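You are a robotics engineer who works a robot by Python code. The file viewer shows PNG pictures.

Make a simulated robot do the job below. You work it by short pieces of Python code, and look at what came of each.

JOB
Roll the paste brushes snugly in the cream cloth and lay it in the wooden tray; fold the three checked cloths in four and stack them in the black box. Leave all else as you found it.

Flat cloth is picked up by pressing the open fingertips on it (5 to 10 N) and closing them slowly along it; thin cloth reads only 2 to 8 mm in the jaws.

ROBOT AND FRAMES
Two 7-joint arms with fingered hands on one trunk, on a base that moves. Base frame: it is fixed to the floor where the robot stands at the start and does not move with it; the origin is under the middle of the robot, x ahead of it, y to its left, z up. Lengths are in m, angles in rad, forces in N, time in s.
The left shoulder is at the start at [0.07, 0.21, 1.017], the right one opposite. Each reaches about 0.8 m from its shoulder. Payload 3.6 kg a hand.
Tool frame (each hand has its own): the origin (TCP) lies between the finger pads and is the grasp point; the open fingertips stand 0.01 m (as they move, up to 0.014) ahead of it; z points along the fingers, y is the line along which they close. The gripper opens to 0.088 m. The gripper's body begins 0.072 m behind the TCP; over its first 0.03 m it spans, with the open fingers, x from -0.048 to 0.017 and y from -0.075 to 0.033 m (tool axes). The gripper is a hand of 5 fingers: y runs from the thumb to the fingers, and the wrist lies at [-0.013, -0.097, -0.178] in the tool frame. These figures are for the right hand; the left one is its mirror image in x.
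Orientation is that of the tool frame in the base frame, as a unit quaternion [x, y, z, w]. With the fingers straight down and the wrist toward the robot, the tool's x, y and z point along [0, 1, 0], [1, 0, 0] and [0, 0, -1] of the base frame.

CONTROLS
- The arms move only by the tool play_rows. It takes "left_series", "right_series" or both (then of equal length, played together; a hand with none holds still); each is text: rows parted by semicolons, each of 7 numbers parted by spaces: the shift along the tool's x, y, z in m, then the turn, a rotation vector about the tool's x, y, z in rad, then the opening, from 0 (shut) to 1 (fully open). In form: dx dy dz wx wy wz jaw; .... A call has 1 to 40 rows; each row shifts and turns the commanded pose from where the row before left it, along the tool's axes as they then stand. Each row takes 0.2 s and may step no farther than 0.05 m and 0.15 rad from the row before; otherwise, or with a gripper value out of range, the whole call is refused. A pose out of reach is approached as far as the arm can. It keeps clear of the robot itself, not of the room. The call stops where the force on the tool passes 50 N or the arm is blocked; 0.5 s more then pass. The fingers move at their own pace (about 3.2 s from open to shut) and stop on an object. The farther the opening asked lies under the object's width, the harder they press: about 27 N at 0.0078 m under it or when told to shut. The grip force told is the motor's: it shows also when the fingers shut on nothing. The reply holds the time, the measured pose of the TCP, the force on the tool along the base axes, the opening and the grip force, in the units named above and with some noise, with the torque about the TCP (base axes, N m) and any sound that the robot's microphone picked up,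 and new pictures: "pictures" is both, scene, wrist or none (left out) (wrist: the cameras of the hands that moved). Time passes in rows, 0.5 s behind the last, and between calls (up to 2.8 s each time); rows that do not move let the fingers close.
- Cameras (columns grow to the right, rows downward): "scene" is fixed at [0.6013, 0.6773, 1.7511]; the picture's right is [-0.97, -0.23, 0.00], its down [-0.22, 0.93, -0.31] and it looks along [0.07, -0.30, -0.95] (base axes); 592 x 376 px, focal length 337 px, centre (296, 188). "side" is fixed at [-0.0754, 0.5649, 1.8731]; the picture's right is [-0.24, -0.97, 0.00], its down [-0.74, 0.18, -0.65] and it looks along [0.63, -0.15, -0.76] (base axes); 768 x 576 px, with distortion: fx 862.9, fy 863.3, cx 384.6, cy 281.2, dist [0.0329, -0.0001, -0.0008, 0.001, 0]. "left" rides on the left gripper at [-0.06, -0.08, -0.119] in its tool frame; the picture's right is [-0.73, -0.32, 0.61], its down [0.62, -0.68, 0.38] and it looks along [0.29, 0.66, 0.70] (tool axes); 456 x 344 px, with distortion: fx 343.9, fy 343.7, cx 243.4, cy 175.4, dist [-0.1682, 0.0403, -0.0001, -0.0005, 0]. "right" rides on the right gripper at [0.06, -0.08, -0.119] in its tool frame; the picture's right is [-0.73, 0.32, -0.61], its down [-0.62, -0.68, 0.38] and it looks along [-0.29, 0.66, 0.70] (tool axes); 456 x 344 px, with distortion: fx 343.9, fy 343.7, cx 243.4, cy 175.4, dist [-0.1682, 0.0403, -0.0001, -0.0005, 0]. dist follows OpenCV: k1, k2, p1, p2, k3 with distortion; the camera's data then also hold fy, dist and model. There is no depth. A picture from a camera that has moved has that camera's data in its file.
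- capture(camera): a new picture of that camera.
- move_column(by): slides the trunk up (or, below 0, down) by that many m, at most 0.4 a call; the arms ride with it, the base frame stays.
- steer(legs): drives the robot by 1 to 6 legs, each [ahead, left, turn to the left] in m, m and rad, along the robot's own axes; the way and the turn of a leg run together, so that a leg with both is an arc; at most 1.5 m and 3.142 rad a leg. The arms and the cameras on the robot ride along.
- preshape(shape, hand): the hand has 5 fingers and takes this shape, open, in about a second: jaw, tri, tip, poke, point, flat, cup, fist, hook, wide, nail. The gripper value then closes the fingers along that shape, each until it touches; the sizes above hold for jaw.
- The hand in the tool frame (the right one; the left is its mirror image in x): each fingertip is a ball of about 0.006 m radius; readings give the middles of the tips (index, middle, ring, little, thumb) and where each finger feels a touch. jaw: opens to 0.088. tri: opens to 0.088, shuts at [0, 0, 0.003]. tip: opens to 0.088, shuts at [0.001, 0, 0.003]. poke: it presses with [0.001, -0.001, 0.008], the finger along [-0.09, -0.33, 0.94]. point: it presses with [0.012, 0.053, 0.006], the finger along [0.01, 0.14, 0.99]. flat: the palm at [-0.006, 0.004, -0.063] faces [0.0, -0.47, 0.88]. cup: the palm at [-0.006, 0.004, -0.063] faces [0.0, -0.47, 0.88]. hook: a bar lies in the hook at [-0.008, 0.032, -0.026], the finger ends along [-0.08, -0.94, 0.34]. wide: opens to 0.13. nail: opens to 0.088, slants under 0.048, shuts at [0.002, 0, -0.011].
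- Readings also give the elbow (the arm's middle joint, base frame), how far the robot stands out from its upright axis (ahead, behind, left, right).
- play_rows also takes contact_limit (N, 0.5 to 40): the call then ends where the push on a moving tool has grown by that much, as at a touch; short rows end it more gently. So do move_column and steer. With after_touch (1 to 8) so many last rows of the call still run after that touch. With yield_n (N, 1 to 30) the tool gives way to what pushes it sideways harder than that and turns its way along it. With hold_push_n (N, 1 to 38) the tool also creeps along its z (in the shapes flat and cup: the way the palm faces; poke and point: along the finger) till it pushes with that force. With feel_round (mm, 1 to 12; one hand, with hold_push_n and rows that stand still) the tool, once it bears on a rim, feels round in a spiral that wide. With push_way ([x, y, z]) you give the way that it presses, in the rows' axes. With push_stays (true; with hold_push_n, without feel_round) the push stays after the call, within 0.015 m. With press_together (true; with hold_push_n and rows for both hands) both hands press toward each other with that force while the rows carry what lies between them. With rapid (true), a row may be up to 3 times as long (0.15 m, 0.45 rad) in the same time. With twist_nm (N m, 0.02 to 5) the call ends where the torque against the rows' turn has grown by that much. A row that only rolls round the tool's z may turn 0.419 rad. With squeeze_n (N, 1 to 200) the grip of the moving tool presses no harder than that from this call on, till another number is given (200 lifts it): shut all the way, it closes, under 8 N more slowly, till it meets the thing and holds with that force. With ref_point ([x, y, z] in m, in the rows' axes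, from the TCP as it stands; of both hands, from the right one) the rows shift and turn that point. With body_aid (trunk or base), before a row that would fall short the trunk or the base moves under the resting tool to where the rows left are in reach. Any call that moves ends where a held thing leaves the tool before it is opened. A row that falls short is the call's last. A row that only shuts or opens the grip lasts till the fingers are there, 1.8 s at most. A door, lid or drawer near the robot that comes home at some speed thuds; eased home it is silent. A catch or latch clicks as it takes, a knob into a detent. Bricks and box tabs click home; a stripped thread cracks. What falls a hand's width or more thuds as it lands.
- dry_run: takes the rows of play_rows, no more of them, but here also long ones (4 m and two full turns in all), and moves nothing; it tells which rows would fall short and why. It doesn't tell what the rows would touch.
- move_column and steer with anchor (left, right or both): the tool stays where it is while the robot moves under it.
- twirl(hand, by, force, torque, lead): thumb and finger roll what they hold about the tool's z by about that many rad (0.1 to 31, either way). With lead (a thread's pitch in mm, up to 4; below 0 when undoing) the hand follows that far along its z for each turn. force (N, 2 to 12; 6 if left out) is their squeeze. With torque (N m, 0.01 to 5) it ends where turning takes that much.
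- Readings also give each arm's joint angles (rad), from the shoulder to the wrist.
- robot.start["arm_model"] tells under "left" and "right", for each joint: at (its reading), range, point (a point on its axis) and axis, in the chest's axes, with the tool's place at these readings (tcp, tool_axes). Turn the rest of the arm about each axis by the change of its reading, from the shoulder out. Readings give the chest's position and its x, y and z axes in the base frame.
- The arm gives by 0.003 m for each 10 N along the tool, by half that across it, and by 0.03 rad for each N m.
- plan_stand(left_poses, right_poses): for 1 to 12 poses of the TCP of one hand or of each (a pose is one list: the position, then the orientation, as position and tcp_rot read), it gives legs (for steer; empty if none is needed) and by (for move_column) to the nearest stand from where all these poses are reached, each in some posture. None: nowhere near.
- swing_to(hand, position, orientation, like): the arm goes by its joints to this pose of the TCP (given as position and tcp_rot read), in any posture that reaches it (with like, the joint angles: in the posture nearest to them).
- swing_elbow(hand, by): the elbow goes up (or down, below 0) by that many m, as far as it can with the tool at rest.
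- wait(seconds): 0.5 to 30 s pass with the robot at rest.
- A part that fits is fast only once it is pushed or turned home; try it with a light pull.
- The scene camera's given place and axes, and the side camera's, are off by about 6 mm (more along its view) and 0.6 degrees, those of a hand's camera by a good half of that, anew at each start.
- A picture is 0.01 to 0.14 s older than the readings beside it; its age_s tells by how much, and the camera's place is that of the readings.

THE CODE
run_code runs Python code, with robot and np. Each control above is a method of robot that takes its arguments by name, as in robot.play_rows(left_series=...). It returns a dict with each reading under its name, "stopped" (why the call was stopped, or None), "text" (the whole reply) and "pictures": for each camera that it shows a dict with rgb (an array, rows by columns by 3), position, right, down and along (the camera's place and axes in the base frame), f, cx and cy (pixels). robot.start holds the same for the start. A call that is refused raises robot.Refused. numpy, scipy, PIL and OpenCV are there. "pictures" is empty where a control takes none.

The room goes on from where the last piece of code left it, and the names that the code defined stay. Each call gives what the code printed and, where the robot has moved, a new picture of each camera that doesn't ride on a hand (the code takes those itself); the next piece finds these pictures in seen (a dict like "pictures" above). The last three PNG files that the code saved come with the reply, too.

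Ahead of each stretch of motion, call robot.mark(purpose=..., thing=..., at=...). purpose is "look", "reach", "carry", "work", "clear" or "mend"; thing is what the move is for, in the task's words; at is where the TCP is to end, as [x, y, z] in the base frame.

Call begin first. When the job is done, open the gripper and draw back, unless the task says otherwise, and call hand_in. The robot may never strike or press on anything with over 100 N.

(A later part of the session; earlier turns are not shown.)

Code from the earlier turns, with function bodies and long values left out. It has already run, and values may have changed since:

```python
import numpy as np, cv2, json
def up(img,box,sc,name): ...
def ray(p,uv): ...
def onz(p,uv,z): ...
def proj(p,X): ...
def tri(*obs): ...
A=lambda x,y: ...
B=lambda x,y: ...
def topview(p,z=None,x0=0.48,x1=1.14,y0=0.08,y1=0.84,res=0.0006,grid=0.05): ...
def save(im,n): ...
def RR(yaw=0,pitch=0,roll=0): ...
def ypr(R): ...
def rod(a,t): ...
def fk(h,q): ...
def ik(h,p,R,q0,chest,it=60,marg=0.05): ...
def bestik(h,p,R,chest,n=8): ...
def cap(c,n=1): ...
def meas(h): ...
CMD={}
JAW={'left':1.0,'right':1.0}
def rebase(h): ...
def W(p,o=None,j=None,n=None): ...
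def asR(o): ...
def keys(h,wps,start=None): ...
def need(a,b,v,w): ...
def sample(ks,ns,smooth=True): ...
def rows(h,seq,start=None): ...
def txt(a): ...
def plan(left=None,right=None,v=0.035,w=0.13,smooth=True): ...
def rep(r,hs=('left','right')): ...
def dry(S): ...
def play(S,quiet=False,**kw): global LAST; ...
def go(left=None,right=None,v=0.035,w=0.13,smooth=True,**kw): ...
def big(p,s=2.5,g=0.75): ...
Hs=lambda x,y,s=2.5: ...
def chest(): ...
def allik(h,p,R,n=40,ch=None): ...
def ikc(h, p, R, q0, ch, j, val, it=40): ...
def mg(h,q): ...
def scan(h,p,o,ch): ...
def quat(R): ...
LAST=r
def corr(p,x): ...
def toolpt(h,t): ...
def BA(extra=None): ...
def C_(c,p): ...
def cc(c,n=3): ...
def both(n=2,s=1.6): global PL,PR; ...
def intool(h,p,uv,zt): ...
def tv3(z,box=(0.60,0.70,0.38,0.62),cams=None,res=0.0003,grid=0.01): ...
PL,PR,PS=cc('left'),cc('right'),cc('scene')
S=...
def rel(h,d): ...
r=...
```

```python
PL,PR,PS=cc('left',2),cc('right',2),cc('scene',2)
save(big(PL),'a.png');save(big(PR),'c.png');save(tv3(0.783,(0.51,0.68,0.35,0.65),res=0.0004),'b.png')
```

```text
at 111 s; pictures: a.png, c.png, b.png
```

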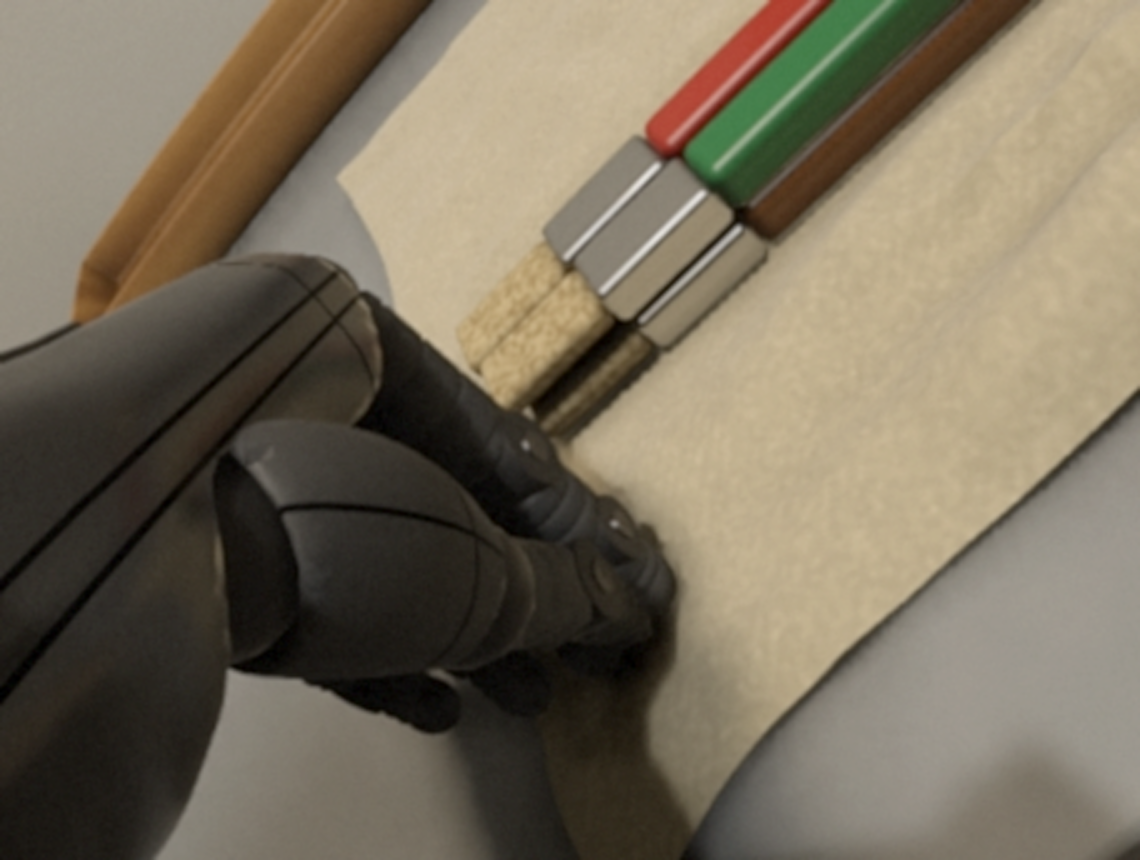

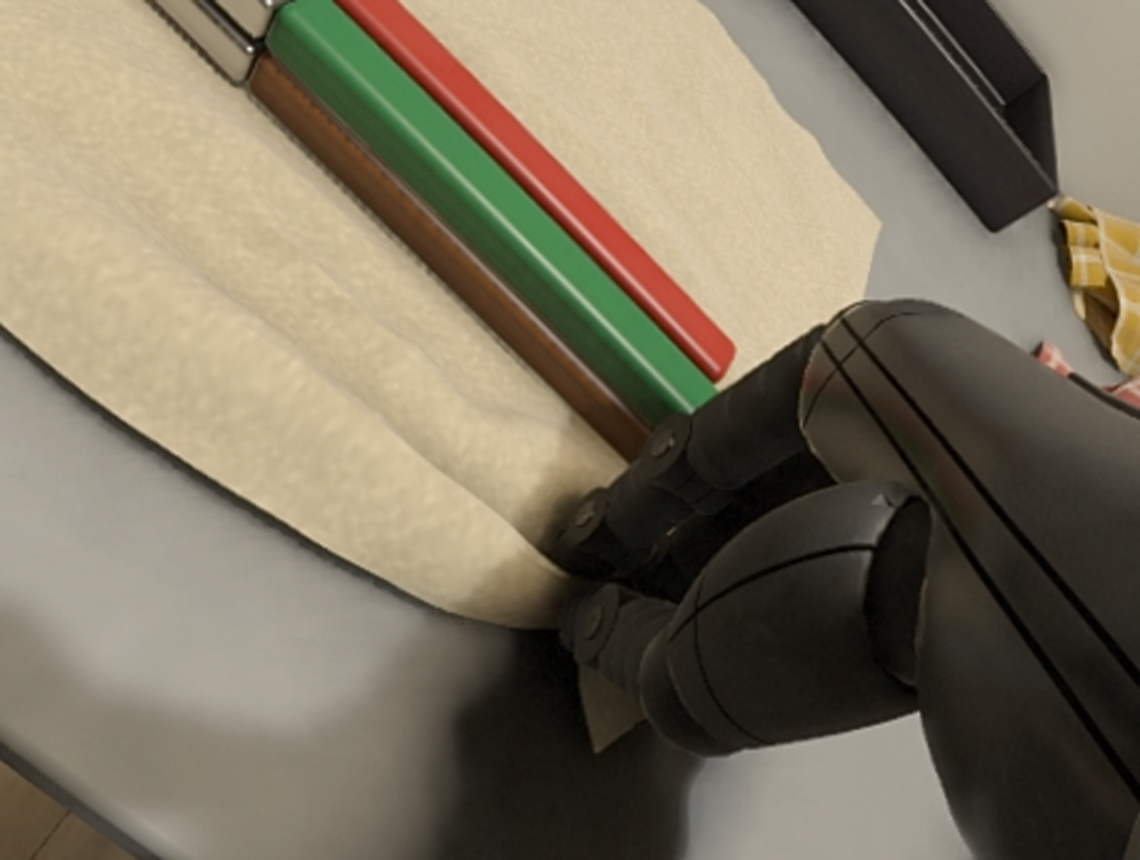

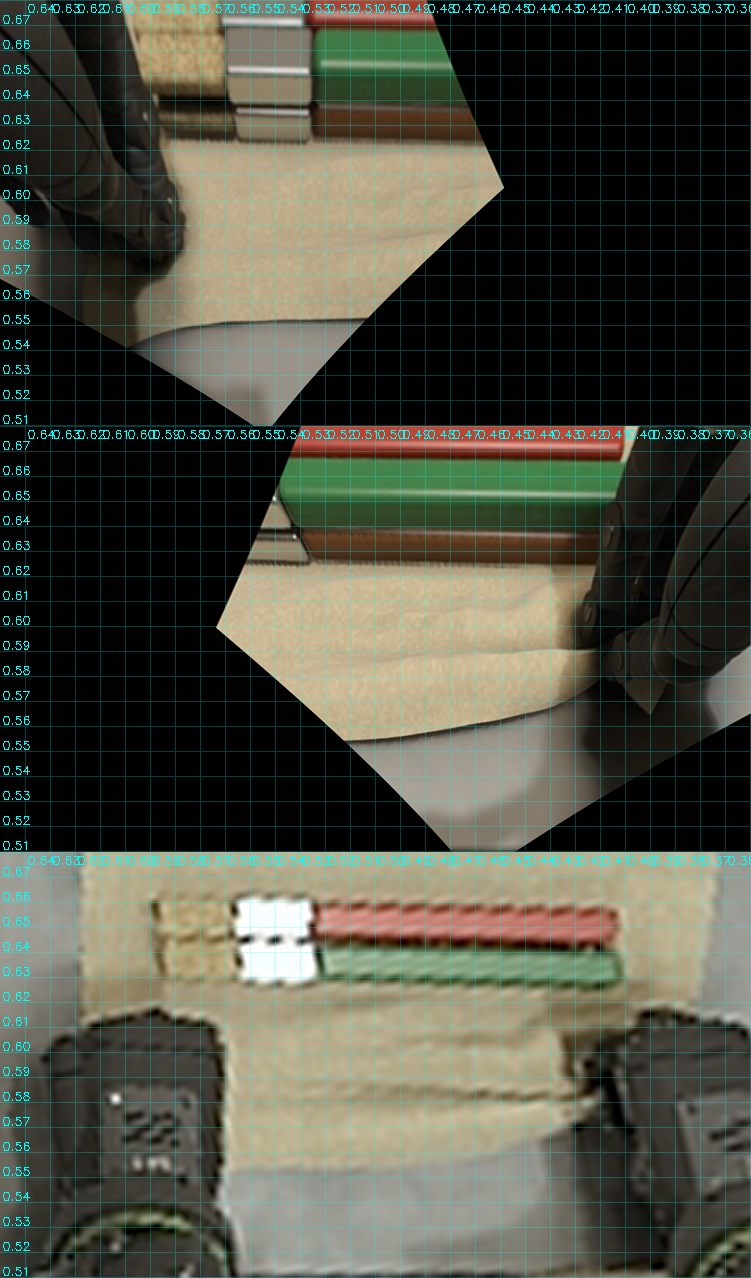

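```python
robot.mark(purpose='mend',thing='cream cloth',at=[0.580,0.590,0.790])
JAW['left']=0.0
r=go(left=[W((0.580,0.589,0.803),None,0.1,2),W((0.580,0.590,0.803),(-4,1.2),0.41,5),W((0.580,0.590,0.7925),None,0.41,3)]);print(r['left_fingertips'])
r=go(left=[W(None,None,None,3)],hold_push_n=6)
r=go(left=[W(rel('left',(0.004,0,0)),None,0.03,10),W(None,None,0.0,1)],hold_push_n=6,smooth=False);print(r['left_fingertips'])
both(1)
```

```text
t 114.0 stopped None {'chest position': [0.2514, 0.4756, 1.3723]}
  left [0.5791 0.5897 0.7911] ypr [-4.1  1.3  0.1] err mm [-0.9 -0.3 -1.4] F [0.1, -0.4, 1.0] w 0.0349 g 0.1 q [-0.14  0.46 -0.81  1.69 -0.35 -0.86  1.04] el [0.302, 0.803, 1.088] {"left joints allow a turn about the tool's z of": [1.396, -1.222]}
[[-0.0053, 0.0233, 0.0038], [0.0094, 0.0241, 0.0045], [0.0237, 0.0244, 0.0001], [0.0361, 0.0261, -0.0102], [0.0001, -0.0255, 0.002]]
t 114.7 stopped None {'chest position': [0.251, 0.4755, 1.3724]}
  left [0.5798 0.5897 0.7906] ypr [-4.1  1.1  0.1] err mm [-0.2 -0.3 -1.9] F [-0.4, -0.4, 4.8] w 0.0351 g 0.1 q [-0.14  0.46 -0.81  1.69 -0.36 -0.86  1.04] el [0.302, 0.802, 1.088] {'left_mean force': [-0.18, -0.4, 2.92], "left joints allow a turn about the tool's z of": [1.396, -1.222]}
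t 115.8 stopped stopped in row 2 (left hand): the held thing left the tool; the commanded pose is now the measured one {'chest position': [0.2514, 0.4755, 1.3722], 'stopped in row 2 (left hand)': 'the held thing left the tool; the commanded pose is now the measured one'}
  left [0.5804 0.5896 0.7905] ypr [-4.1  1.   0.1] err mm [-3.4 -0.1 -0.1] F [-0.9, -0.1, 3.3] w 0.0288 g 0.1 q [-0.14  0.46 -0.81  1.69 -0.36 -0.85  1.05] el [0.302, 0.802, 1.088] {"left joints allow a turn about the tool's z of": [1.396, -1.222]}
[[-0.0053, 0.02, 0.0033], [0.0086, 0.0206, 0.0029], [0.023, 0.0204, 0.0001], [0.0356, 0.0234, -0.0097], [-0.0001, -0.0205, 0.0014]]
at 116 s; pictures: scene, side, a.png
```

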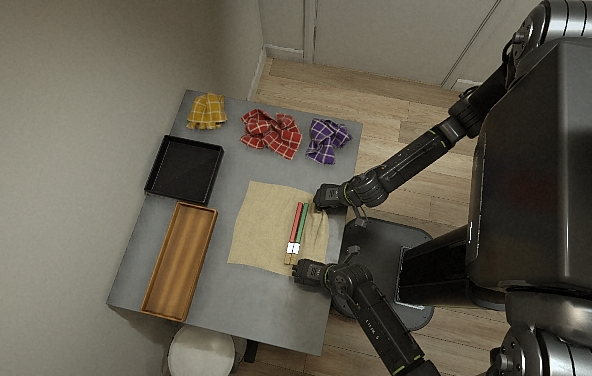

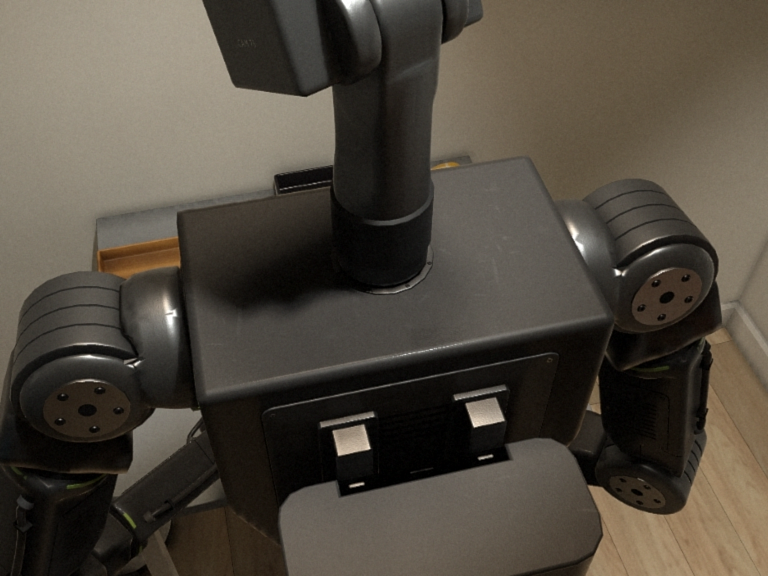

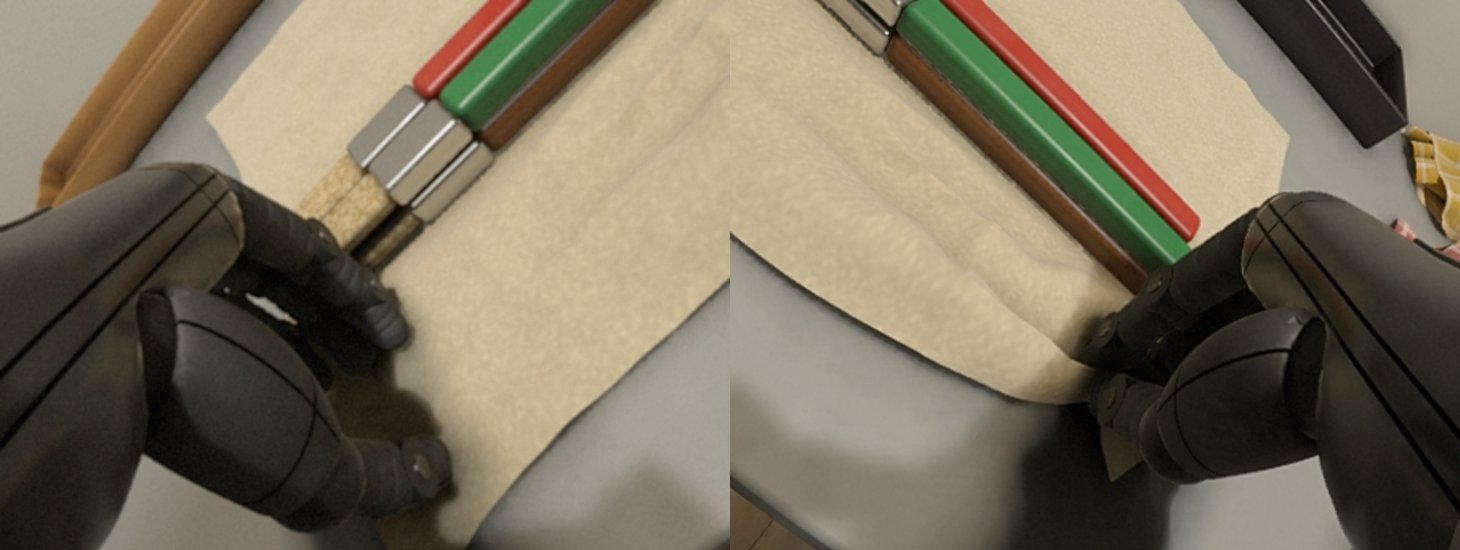

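```python
robot.mark(purpose='work',thing='cream cloth',at=[0.583,0.590,0.790])
print(LAST['left_width'],LAST['right_width'],LAST['right_grip_force'])
JAW['left']=0.32
r=go(left=[W(None,None,0.32,2),W(rel('left',(0.002,0,0)),None,0.03,6),W(None,None,0.0,1)],hold_push_n=7,smooth=False);print(r['left_fingertips'])
both(1)
```

```text
0.0288 0.0 20.4
t 118.1 stopped stopped in row 7 (left hand): the held thing left the tool; the commanded pose is now the measured one {'chest position': [0.2518, 0.4754, 1.3722], 'stopped in row 7 (left hand)': 'the held thing left the tool; the commanded pose is now the measured one'}
  left [0.5817 0.5897 0.789 ] ypr [-4.1  1.   0.1] err mm [-0.7  0.1 -1.5] F [0.3, 0.1, 4.1] w 0.0073 g 19.9 q [-0.14  0.45 -0.81  1.68 -0.36 -0.85  1.04] el [0.303, 0.801, 1.087] {"left joints allow a turn about the tool's z of": [1.396, -1.222]}
[[-0.0047, 0.0071, 0.002], [0.0093, 0.0081, 0.0021], [0.0226, 0.0087, 0.0001], [0.0361, 0.0092, -0.0107], [0.0, -0.0003, -0.0005]]
at 118 s; pictures: scene, side, a.png
```

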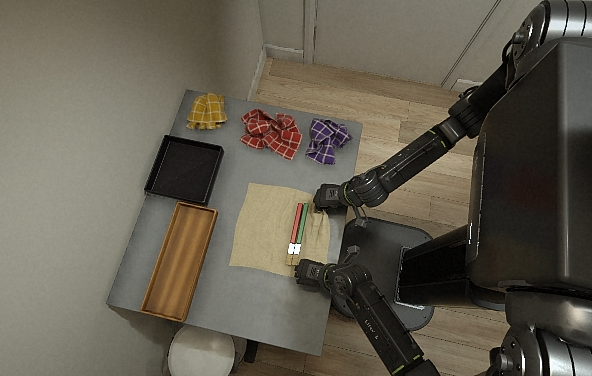

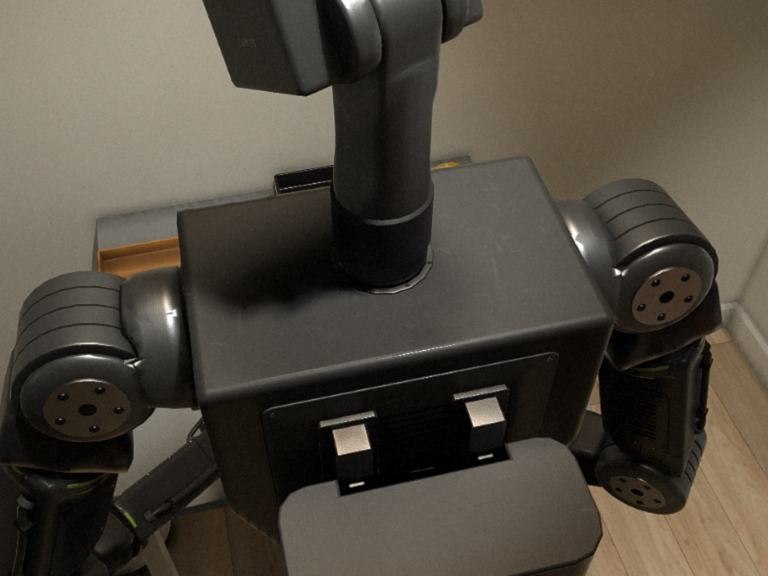

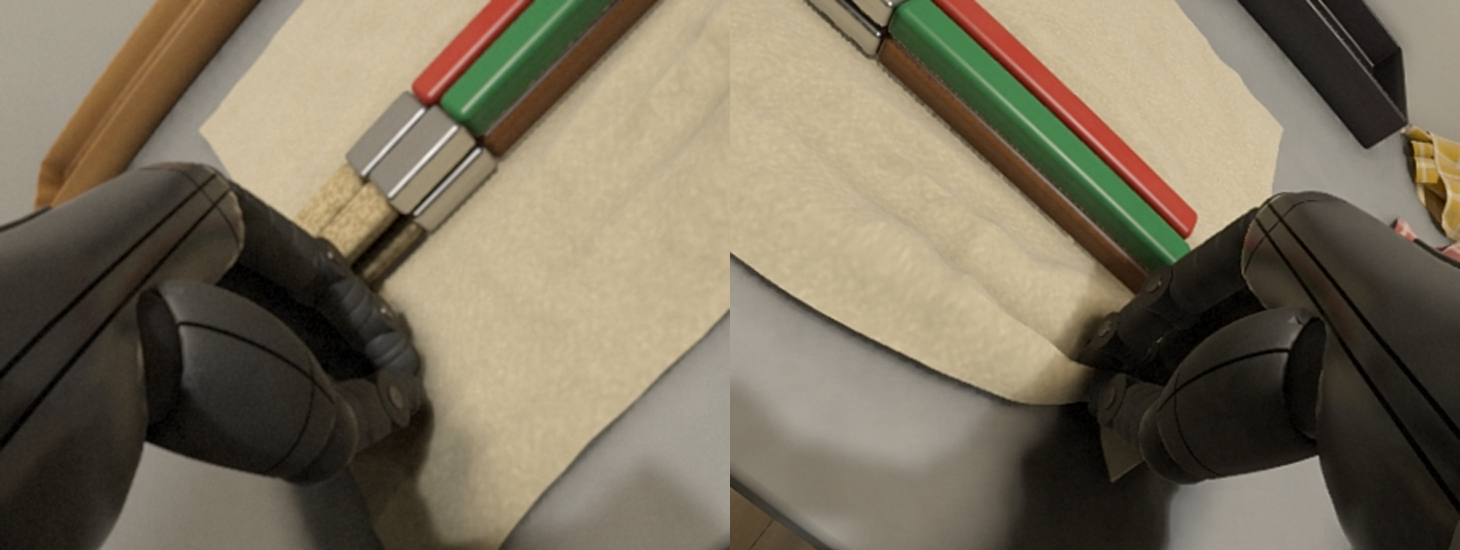

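```python
PS=cc('scene',1)
save(tv3(0.782,(0.51,0.68,0.35,0.65),res=0.0004),'b.png')
print(LAST['text'])
```

```text
time: 118.1
left_position: [0.5817, 0.5897, 0.789]
left_tcp_rot: [0.732, 0.681, -0.005, -0.007]
left_ft_force: [0.3, 0.1, 4.1]
left_moment: [-0.02, -0.02, 0.03]
left_width: 0.0073
left_grip_force: 19.9
left_shape: jaw
left_fingertips: [[-0.0047, 0.0071, 0.002], [0.0093, 0.0081, 0.0021], [0.0226, 0.0087, 0.0001], [0.0361, 0.0092, -0.0107], [0.0, -0.0003, -0.0005]]
left_joint angles: [-0.141, 0.454, -0.81, 1.677, -0.356, -0.848, 1.045]
left_elbow: [0.303, 0.801, 1.087]
right_position: [0.5786, 0.4064, 0.7914]
right_tcp_rot: [0.68, 0.733, 0.002, -0.001]
right_ft_force: [-0.1, 0.2, 0.6]
right_moment: [-0.02, -0.05, -0.01]
right_width: 0.0
right_grip_force: 20.3
right_shape: jaw
right_fingertips: [[0.0073, 0.0083, 0.0056], [-0.0089, 0.0065, 0.0037], [-0.0229, -0.0013, 0.0001], [-0.0351, 0.0016, -0.0099], [0.0004, 0.002, -0.0016]]
right_joint angles: [-0.157, 0.318, -0.806, 1.637, -0.454, -0.871, 1.014]
right_elbow: [0.293, 0.189, 1.075]
left joints allow a turn about the tool's z of: [1.396, -1.222]
trunk travel left (down, up): [-0.908, 0.032]
robot x, y, heading: [0.2485, 0.4756, -0.005]
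stands out: [0.37, 0.27, 0.4, 0.36]
chest position: [0.2518, 0.4754, 1.3722]
chest axes: [[1.0, -0.0053, -0.0007], [0.0053, 1.0, -0.0001], [0.0007, 0.0001, 1.0]]
stopped in row 7 (left hand): the held thing left the tool; the commanded pose is now the measured one
at 118 s; pictures: b.png
```

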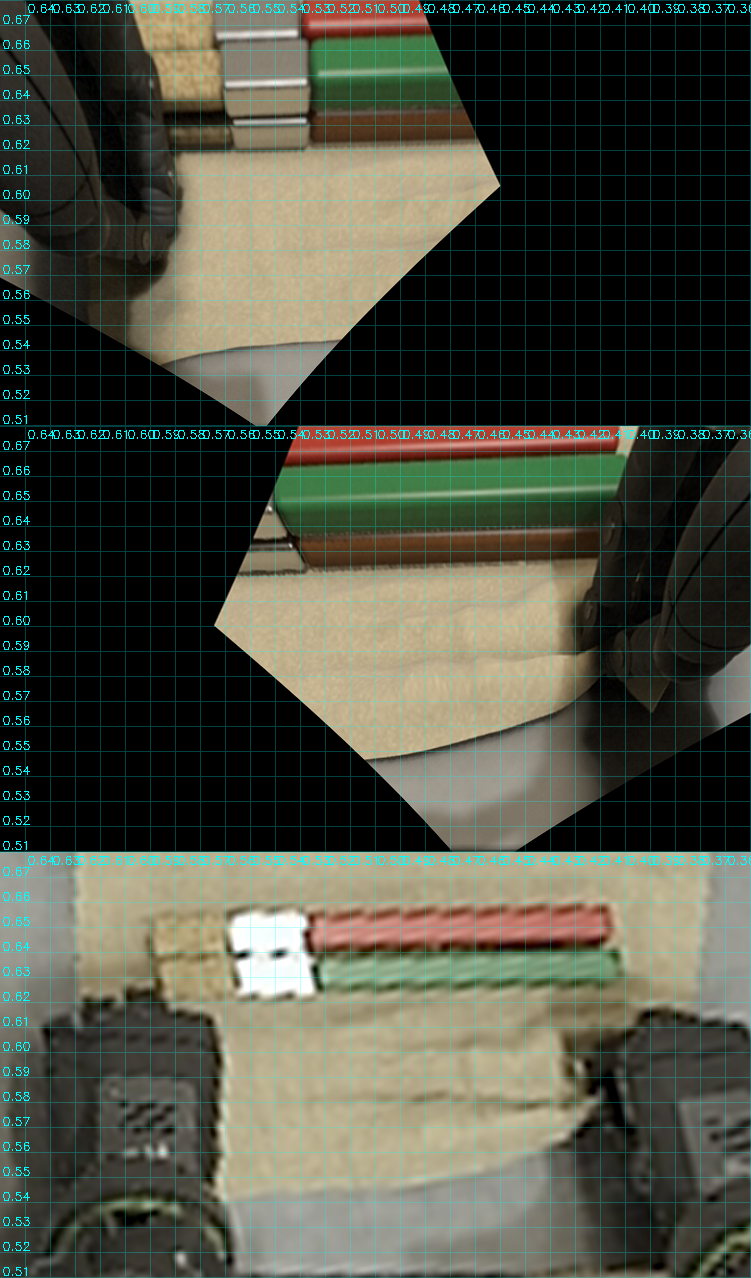

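```python
def play_resume(S,**kw):
    import re
    for k in range(5):
        r=play(S,quiet=True,**kw)
        if r['stopped'] and 'held thing left' in r['stopped']:
            i=int(re.search(r'row (\d+)',r['stopped']).group(1))
            n=len(next(iter(S.values())))
            if i>=n:break
            S={h:[(np.r_[q[:2],CMD[h][0][2]],Q,j) for q,Q,j in s[i:]] for h,s in S.items()}
        else:
            if not r['stopped']:rep(r,list(S))
            break
    return r
robot.mark(purpose='mend',thing='cream cloth',at=[0.566,0.590,0.790])
JAW['left']=0.05
r=go(left=[W((0.5817,0.59,0.802),None,0.1,2),W((0.566,0.590,0.802),(-4,-2.5),0.41,5),W((0.566,0.590,0.7925),None,0.41,3)]);print(r['left_fingertips'])
r=go(left=[W(None,None,None,4)],hold_push_n=7);print(r['left_moment'],r['left_fingertips'])
r=play_resume(plan(left=[W(rel('left',(0.010,0,0)),None,0.03,9),W(None,None,0.0,1)],smooth=False),hold_push_n=7);print(r['left_fingertips'])
both(1)
```

```text
t 120.7 stopped None {'chest position': [0.2518, 0.4756, 1.3723]}
  left [0.5664 0.5903 0.7921] ypr [-4.1 -2.3  0.2] err mm [ 0.4  0.3 -0.4] F [-0.2, -0.2, 0.3] w 0.0355 g 0.2 q [-0.22  0.46 -0.79  1.71 -0.49 -0.81  1.11] el [0.28, 0.802, 1.09] {"left joints allow a turn about the tool's z of": [1.745, -1.222]}
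[[-0.0052, 0.0238, 0.0025], [0.0103, 0.0243, 0.0027], [0.0235, 0.0235, 0.0], [0.0361, 0.0263, -0.0099], [0.0005, -0.0252, 0.0025]]
t 121.9 stopped None {'chest position': [0.2509, 0.4753, 1.3723]}
  left [0.5664 0.59   0.791 ] ypr [-4.1 -2.1  0.2] err mm [ 0.4  0.  -1.5] F [-0.4, 0.2, 9.1] w 0.0357 g 0.0 q [-0.22  0.45 -0.79  1.7  -0.48 -0.81  1.11] el [0.281, 0.801, 1.09] {'left_mean force': [-0.18, -0.02, 5.92], 'left_touch': [None, None, None, None, [-0.0032, -0.0279, 0.0095]], "left joints allow a turn about the tool's z of": [1.745, -1.222]}
[0.03, 0.28, 0.02] [[-0.0052, 0.0238, 0.0025], [0.0103, 0.0243, 0.0027], [0.0235, 0.0235, 0.0], [0.0361, 0.0263, -0.0099], [0.0011, -0.0258, 0.0031]]
t 124.6 stopped None {'chest position': [0.2506, 0.4751, 1.3723]}
  left [0.5755 0.5894 0.7893] ypr [-4.1 -2.8 -0.3] err mm [0. 0. 0.] F [-1.4, -2.0, 7.7] w 0.0055 g 20.0 q [-0.2   0.44 -0.78  1.68 -0.48 -0.78  1.11] el [0.286, 0.799, 1.088] {'left_touch': [[-0.0062, 0.0111, 0.0096], None, None, None, None], "left joints allow a turn about the tool's z of": [5.76, -1.222]}
[[-0.0031, 0.0097, 0.0024], [0.0098, 0.0065, 0.0021], [0.023, 0.0042, -0.0001], [0.0361, 0.0061, -0.01], [-0.0003, 0.0002, -0.0018]]
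at 125 s; pictures: scene, side, a.png
```

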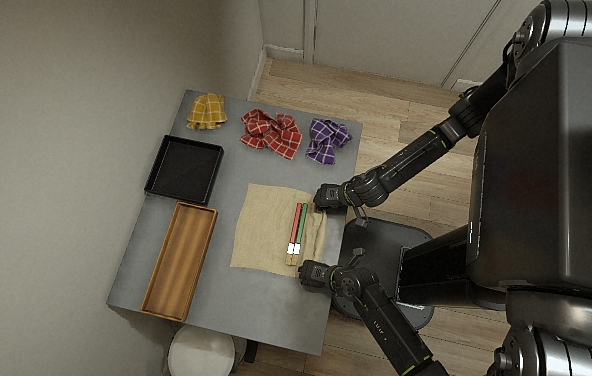

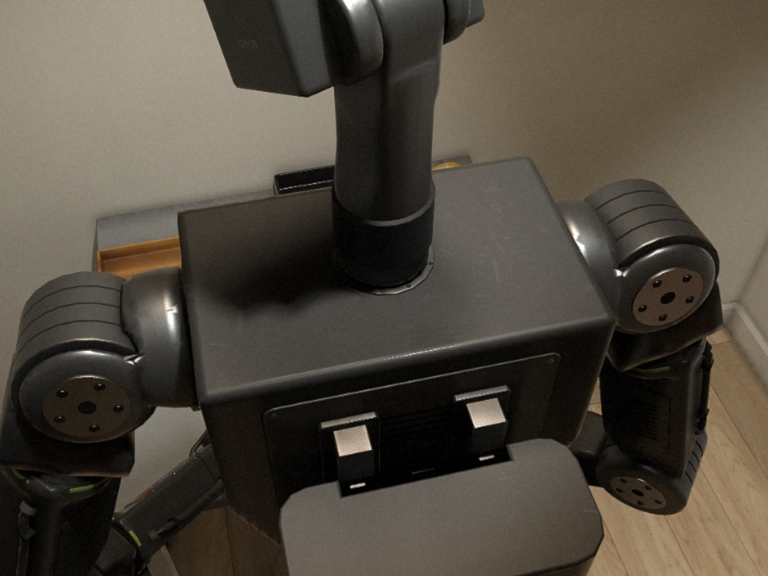

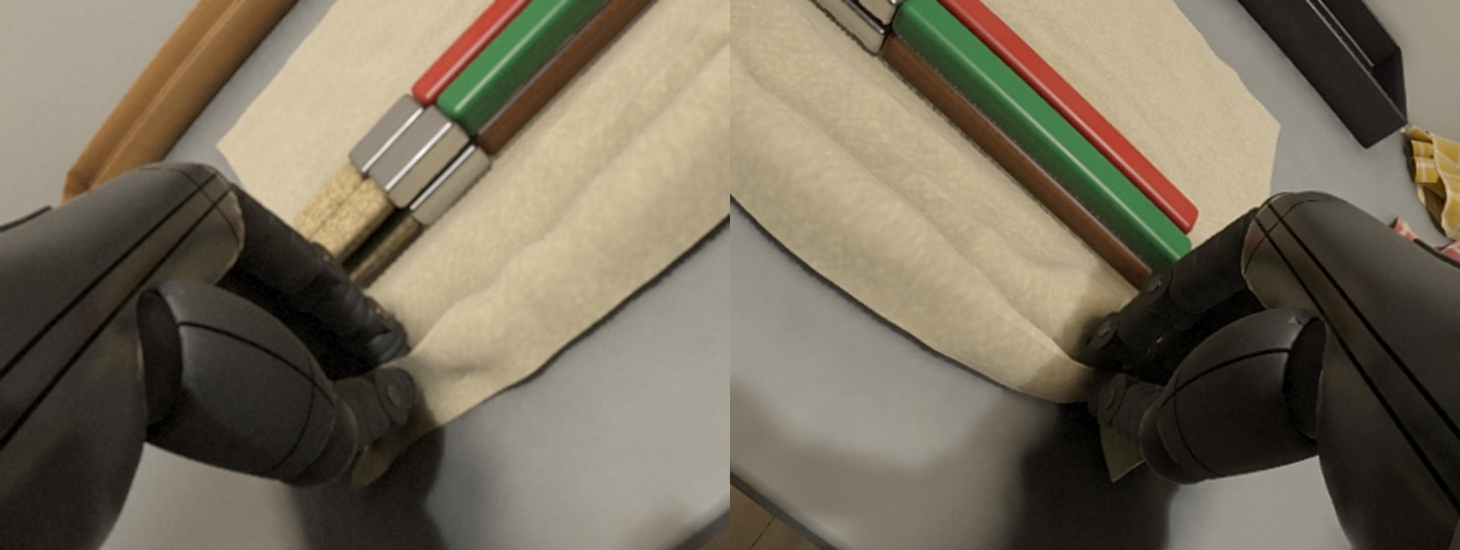

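```python
robot.mark(purpose='work',thing='cream cloth',at=[0.615,0.59,0.83])
rebase('left');rebase('right');JAW['left']=0;JAW['right']=0
r=go(left=[W((0.578,0.590,0.803),(-4,0),None,3),W((0.594,0.591,0.822),(-4,8),None,3),W((0.618,0.591,0.831),(-4,18),None,3)],
     right=[W((0.581,0.405,0.804),(4,0),None,3),W((0.597,0.404,0.822),(4,8),None,3),W((0.621,0.404,0.831),(4,18),None,3)])
PL,PR,PS=cc('left',1),cc('right',1),cc('scene',1)
save(big(PL),'a.png');save(big(PR),'c.png')
```

```text
t 127.4 stopped None {'chest position': [0.2529, 0.4756, 1.3723]}
  left [0.6191 0.5921 0.8279] ypr [-3.8 18.6  0.1] err mm [ 1.1  1.1 -3.1] F [-1.8, -1.6, 0.3] w 0.0048 g 19.9 q [ 0.09  0.44 -0.78  1.7   0.16 -1.21  0.74] el [0.369, 0.796, 1.089] {"left joints allow a turn about the tool's z of": [2.269, -0.349]}
  right [0.6219 0.4041 0.8304] ypr [ 4.2 18.2  0.1] err mm [ 0.9  0.1 -0.6] F [0.2, 2.8, -1.4] w 0.0 g 19.7 q [ 0.09  0.28 -0.75  1.64  0.05 -1.26  0.7 ] el [0.366, 0.199, 1.075] {"right joints allow a turn about the tool's z of": [0.349, -2.269]}
at 127 s; pictures: scene, side, a.png, c.png
```

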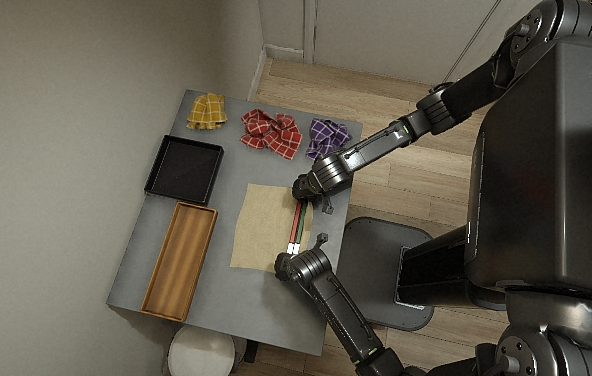

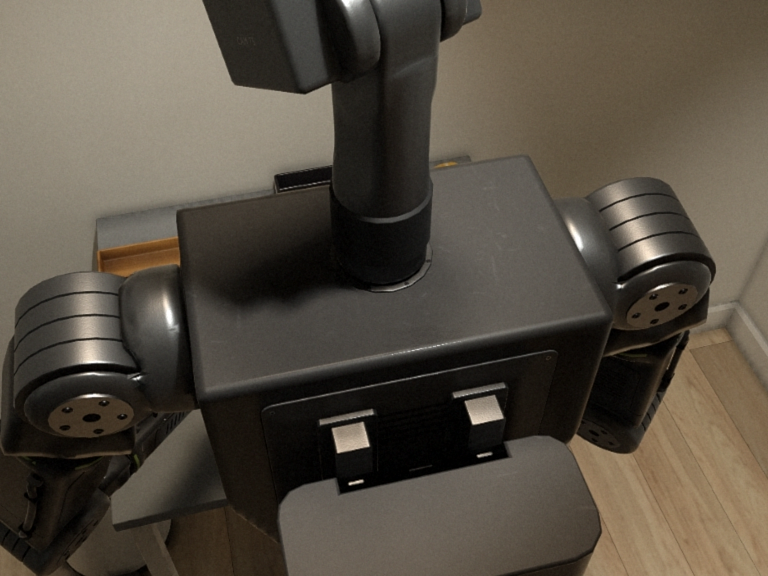

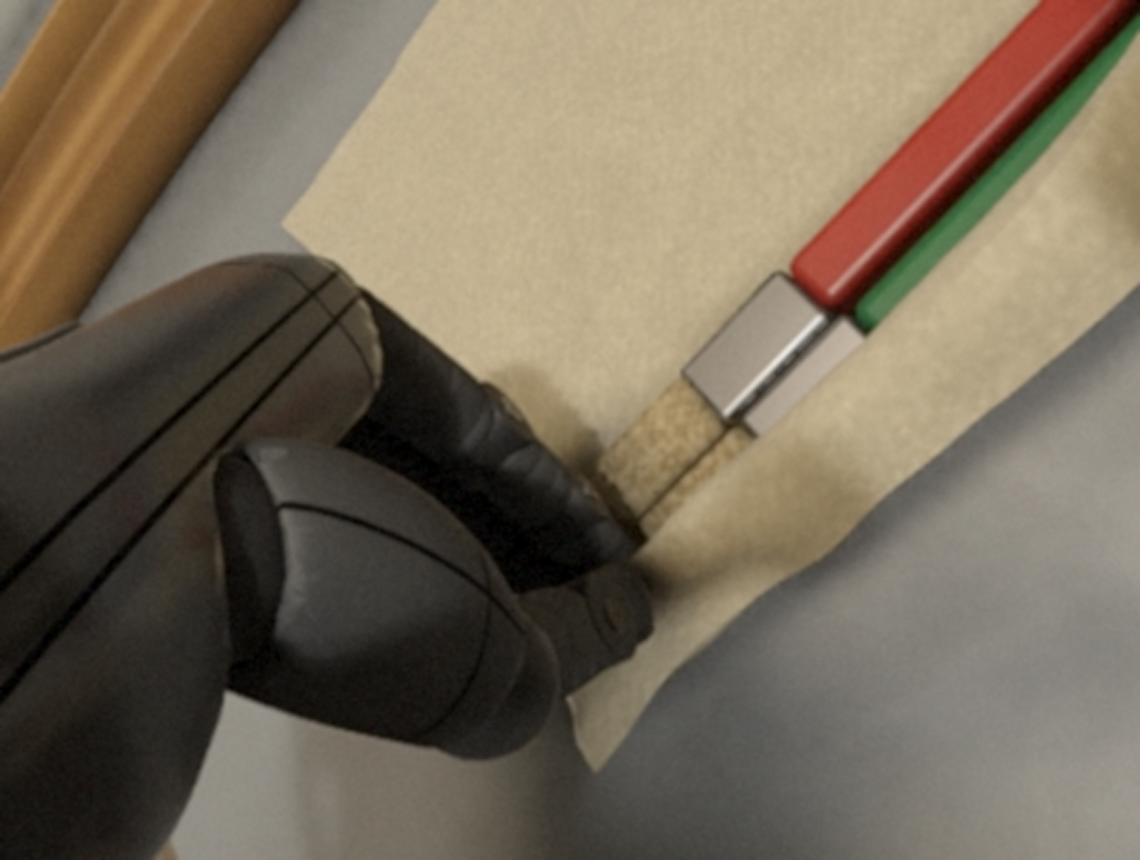

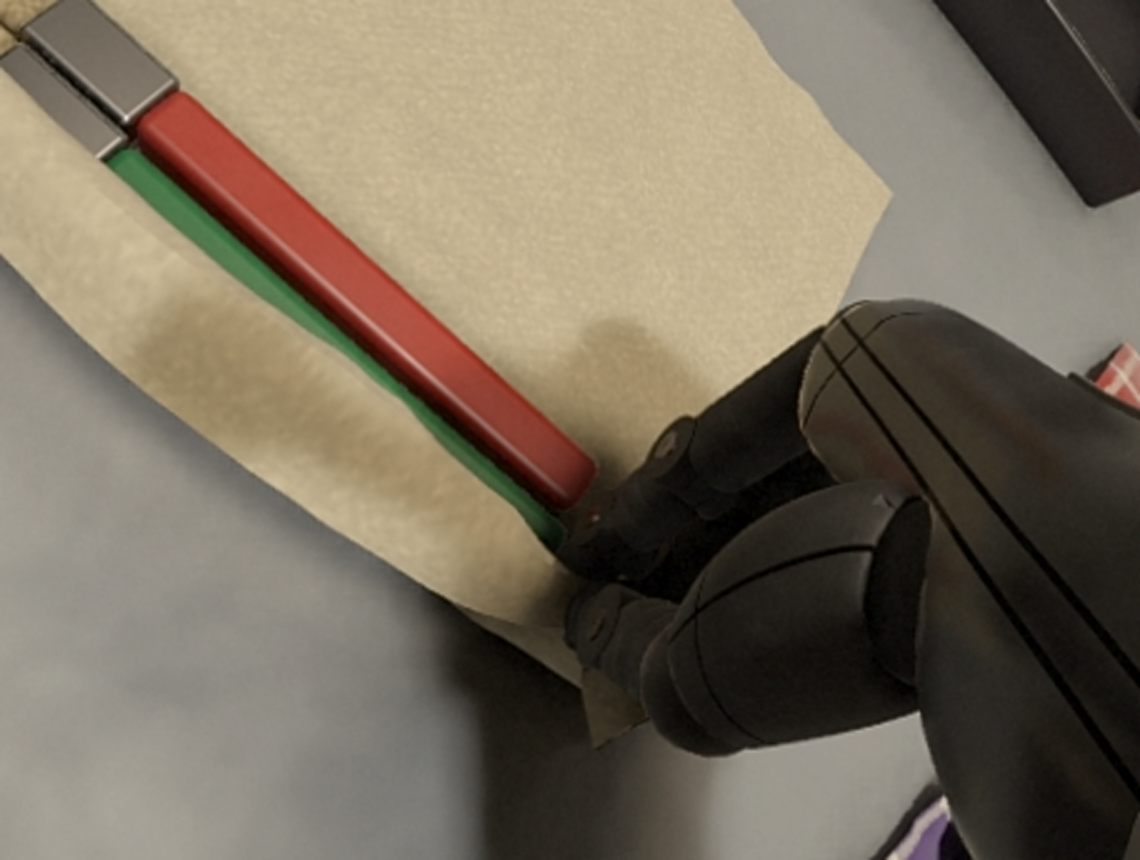

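```python
S=plan(left=[W((0.642,0.589,0.827),(-4,32),None,4),W((0.660,0.588,0.819),(-4,45),None,4)],
       right=[W((0.645,0.406,0.828),(4,32),None,4),W((0.663,0.407,0.820),(4,45),None,4)])
r=robot.dry_run(**{h+'_series':txt(rows(h,s)) for h,s in S.items()});print(r['text'],r.keys())
if 'every row is in reach' in r['text']:
    robot.mark(purpose='work',thing='cream cloth',at=[0.66,0.588,0.819])
    r=play(S)
    PL,PR,PS=cc('left',1),cc('right',1),cc('scene',1)
    save(big(PL),'a.png');save(big(PR),'c.png')
```

```text
every row is in reach
left fingertips at the last pose, as now bent (base frame): [[0.666, 0.588, 0.806], [0.665, 0.598, 0.809], [0.665, 0.612, 0.813], [0.674, 0.624, 0.819], [0.662, 0.588, 0.816]]
right fingertips at the last pose, as now bent (base frame): [[0.666, 0.413, 0.81], [0.666, 0.398, 0.813], [0.664, 0.384, 0.82], [0.674, 0.373, 0.826], [0.666, 0.408, 0.819]] dict_keys(['stopped', 'text', 'every row is in reach', 'left fingertips at the last pose, as now bent (base frame)', 'right fingertips at the last pose, as now bent (base frame)', 'pictures'])
t 129.7 stopped None {'chest position': [0.2542, 0.4755, 1.3727]}
  left [0.6609 0.589  0.8157] ypr [-3.8 45.3  0.2] err mm [ 0.9  1.  -3.3] F [-2.7, -1.7, 0.9] w 0.0046 g 20.0 q [ 0.52  0.26 -0.92  1.08  0.66 -1.4   0.54] el [0.487, 0.742, 1.119] {"left joints allow a turn about the tool's z of": [1.047, -0.873]}
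  right [0.6639 0.4077 0.8195] ypr [ 4.3 44.8  0.3] err mm [ 0.9  0.7 -0.5] F [0.8, 3.8, -1.0] w 0.0 g 20.1 q [ 0.54  0.14 -0.91  1.    0.6  -1.41  0.56] el [0.492, 0.245, 1.118] {"right joints allow a turn about the tool's z of": [0.873, -0.873]}
at 130 s; pictures: scene, side, a.png, c.png
```

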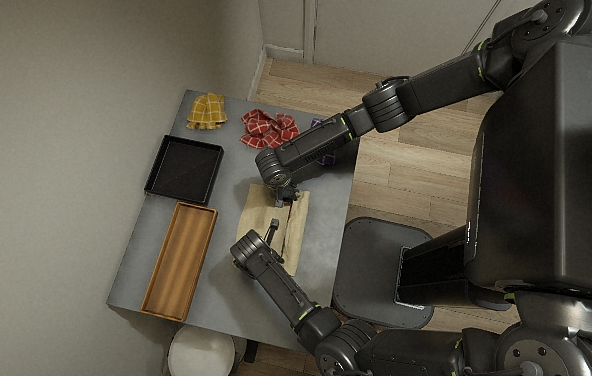

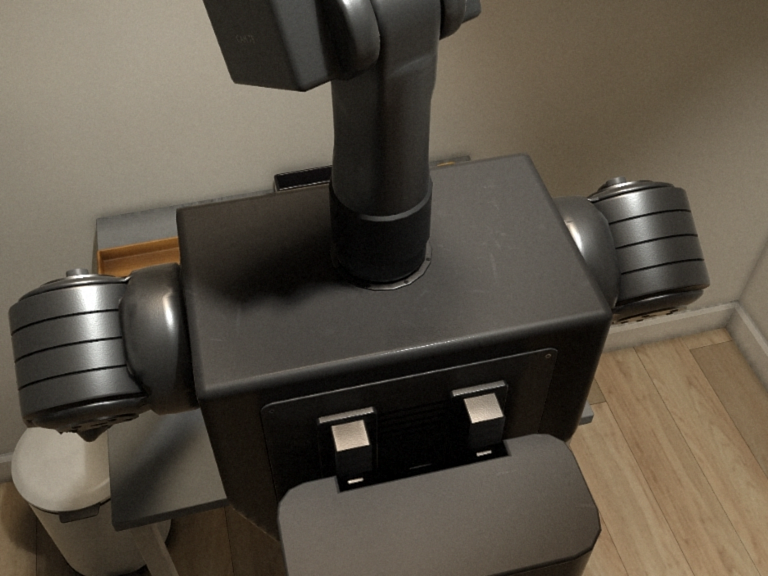

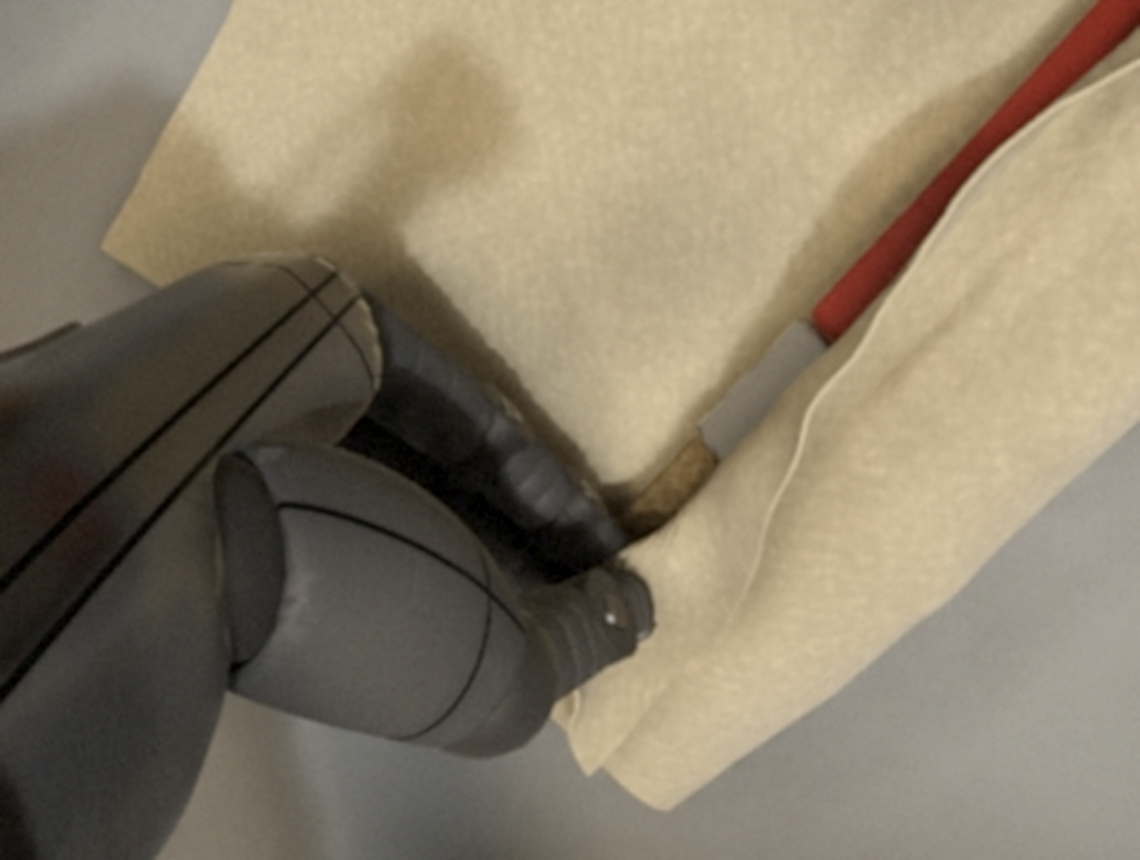

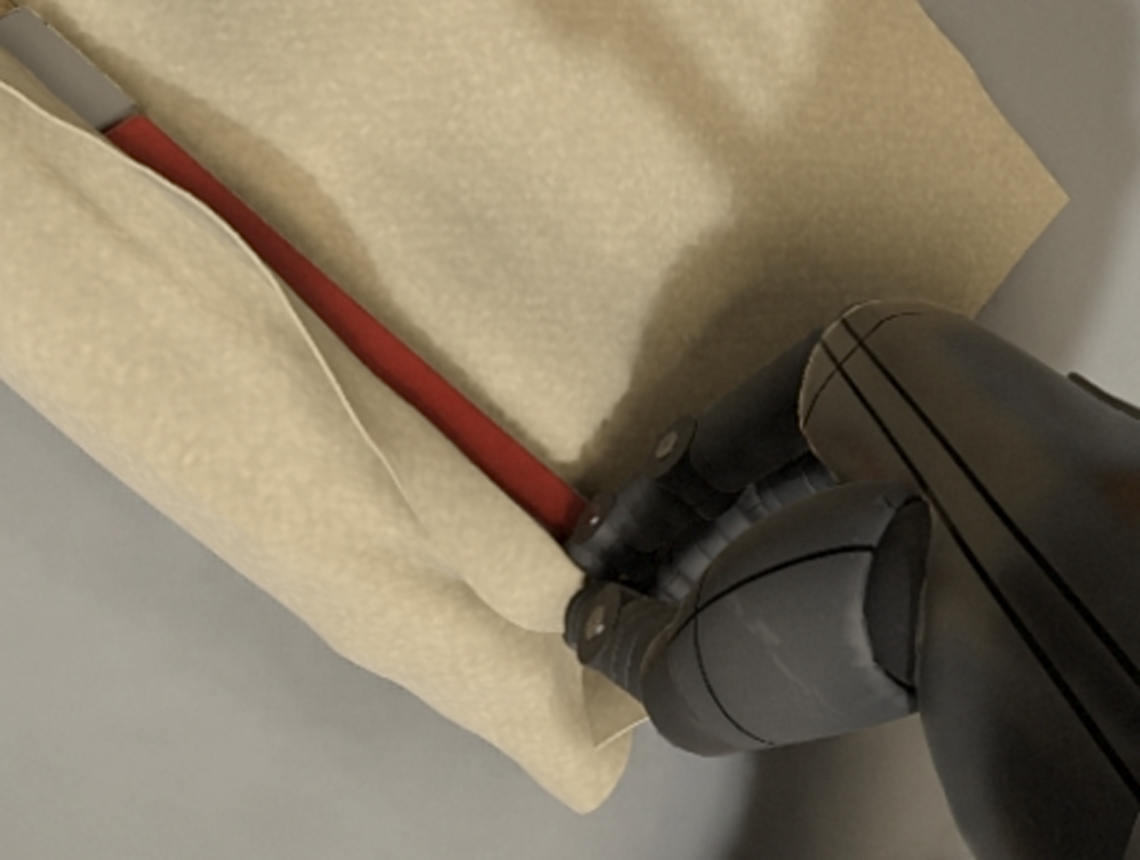

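```python
save(np.hstack([tv3(0.804,(0.59,0.72,0.36,0.64),res=0.0004),tv3(0.82,(0.59,0.72,0.36,0.64),res=0.0004)]),'b.png')
print(tri((PL,Hs(815,320)),(PR,Hs(140,115))))
```

```text
(array([0.6717, 0.5309, 0.7886]), np.float64(0.0008083093359943583))
at 130 s; pictures: b.png
```

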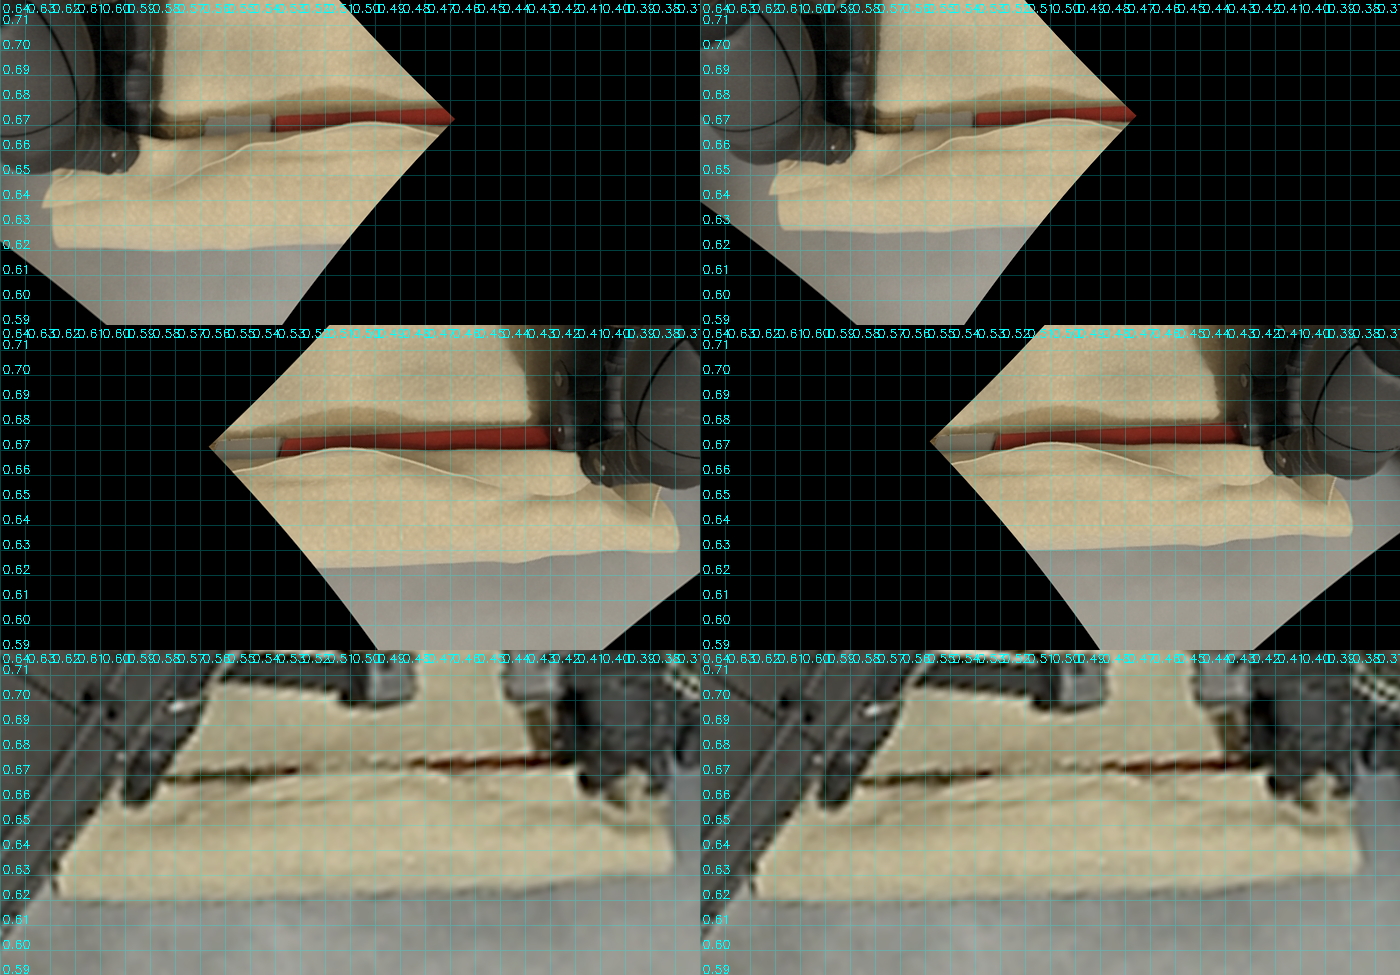

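```python
robot.mark(purpose='clear',thing='cream cloth',at=[0.68,0.62,0.87])
rebase('left');rebase('right')
S=plan(left=[W(rel('left',(-0.003,0,0.004)),None,0.2,3),W(rel('left',(0.015,0.003,0.022)),(-4,42),0.32,3),W((0.66,0.65,0.875),(-25,15),0.45,6)],
       right=[W(rel('right',(-0.003,0,0.004)),None,0.2,3),W(rel('right',(0.015,-0.003,0.022)),(4,42),0.32,3),W((0.66,0.43,0.865),(4,10),0.7,6)])
dry(S);r=play(S)
PL,PR,PS=cc('left',1),cc('right',1),cc('scene',1)
save(big(PL),'a.png');save(big(PR),'c.png');save(tv3(0.795,(0.59,0.74,0.35,0.65),res=0.0004),'b.png')
```

```text
dry: every row is in reach
left fingertips at the last pose, as now bent (base frame): [[0.667, 0.645, 0.869], [0.668, 0.656, 0.871], [0.672, 0.67, 0.874], [0.682, 0.679, 0.883], [0.66, 0.649, 0.876]]
right fingertips at the last pose, as now bent (base frame): [[0.667, 0.435, 0.859], [0.666, 0.42, 0.86], [0.66, 0.407, 0.865], [0.665, 0.395, 0.875], [0.662, 0.43, 0.866]]
t 134.4 stopped None {'chest position': [0.2537, 0.476, 1.3724]}
  left [0.6591 0.6503 0.8753] ypr [-24.8  14.9  -0. ] err mm [-0.9  0.3  0.3] F [-0.9, -0.3, 0.5] w 0.0378 g 0.0 q [ 0.5   0.82 -1.2   1.78  0.56 -0.95  0.62] el [0.443, 0.891, 1.177] {"left joints allow a turn about the tool's z of": [2.094, -0.698]}
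  right [0.6594 0.4296 0.8657] ypr [ 3.7 10.2 -0.3] err mm [-0.6 -0.4  0.7] F [0.3, 0.8, -1.0] w 0.0626 g 0.0 q [ 0.54  0.45 -1.34  1.68  0.18 -1.23  1.24] el [0.473, 0.156, 1.128] {"right joints allow a turn about the tool's z of": [0.175, -1.047]}
at 134 s; pictures: scene, side, a.png, c.png, b.png
```

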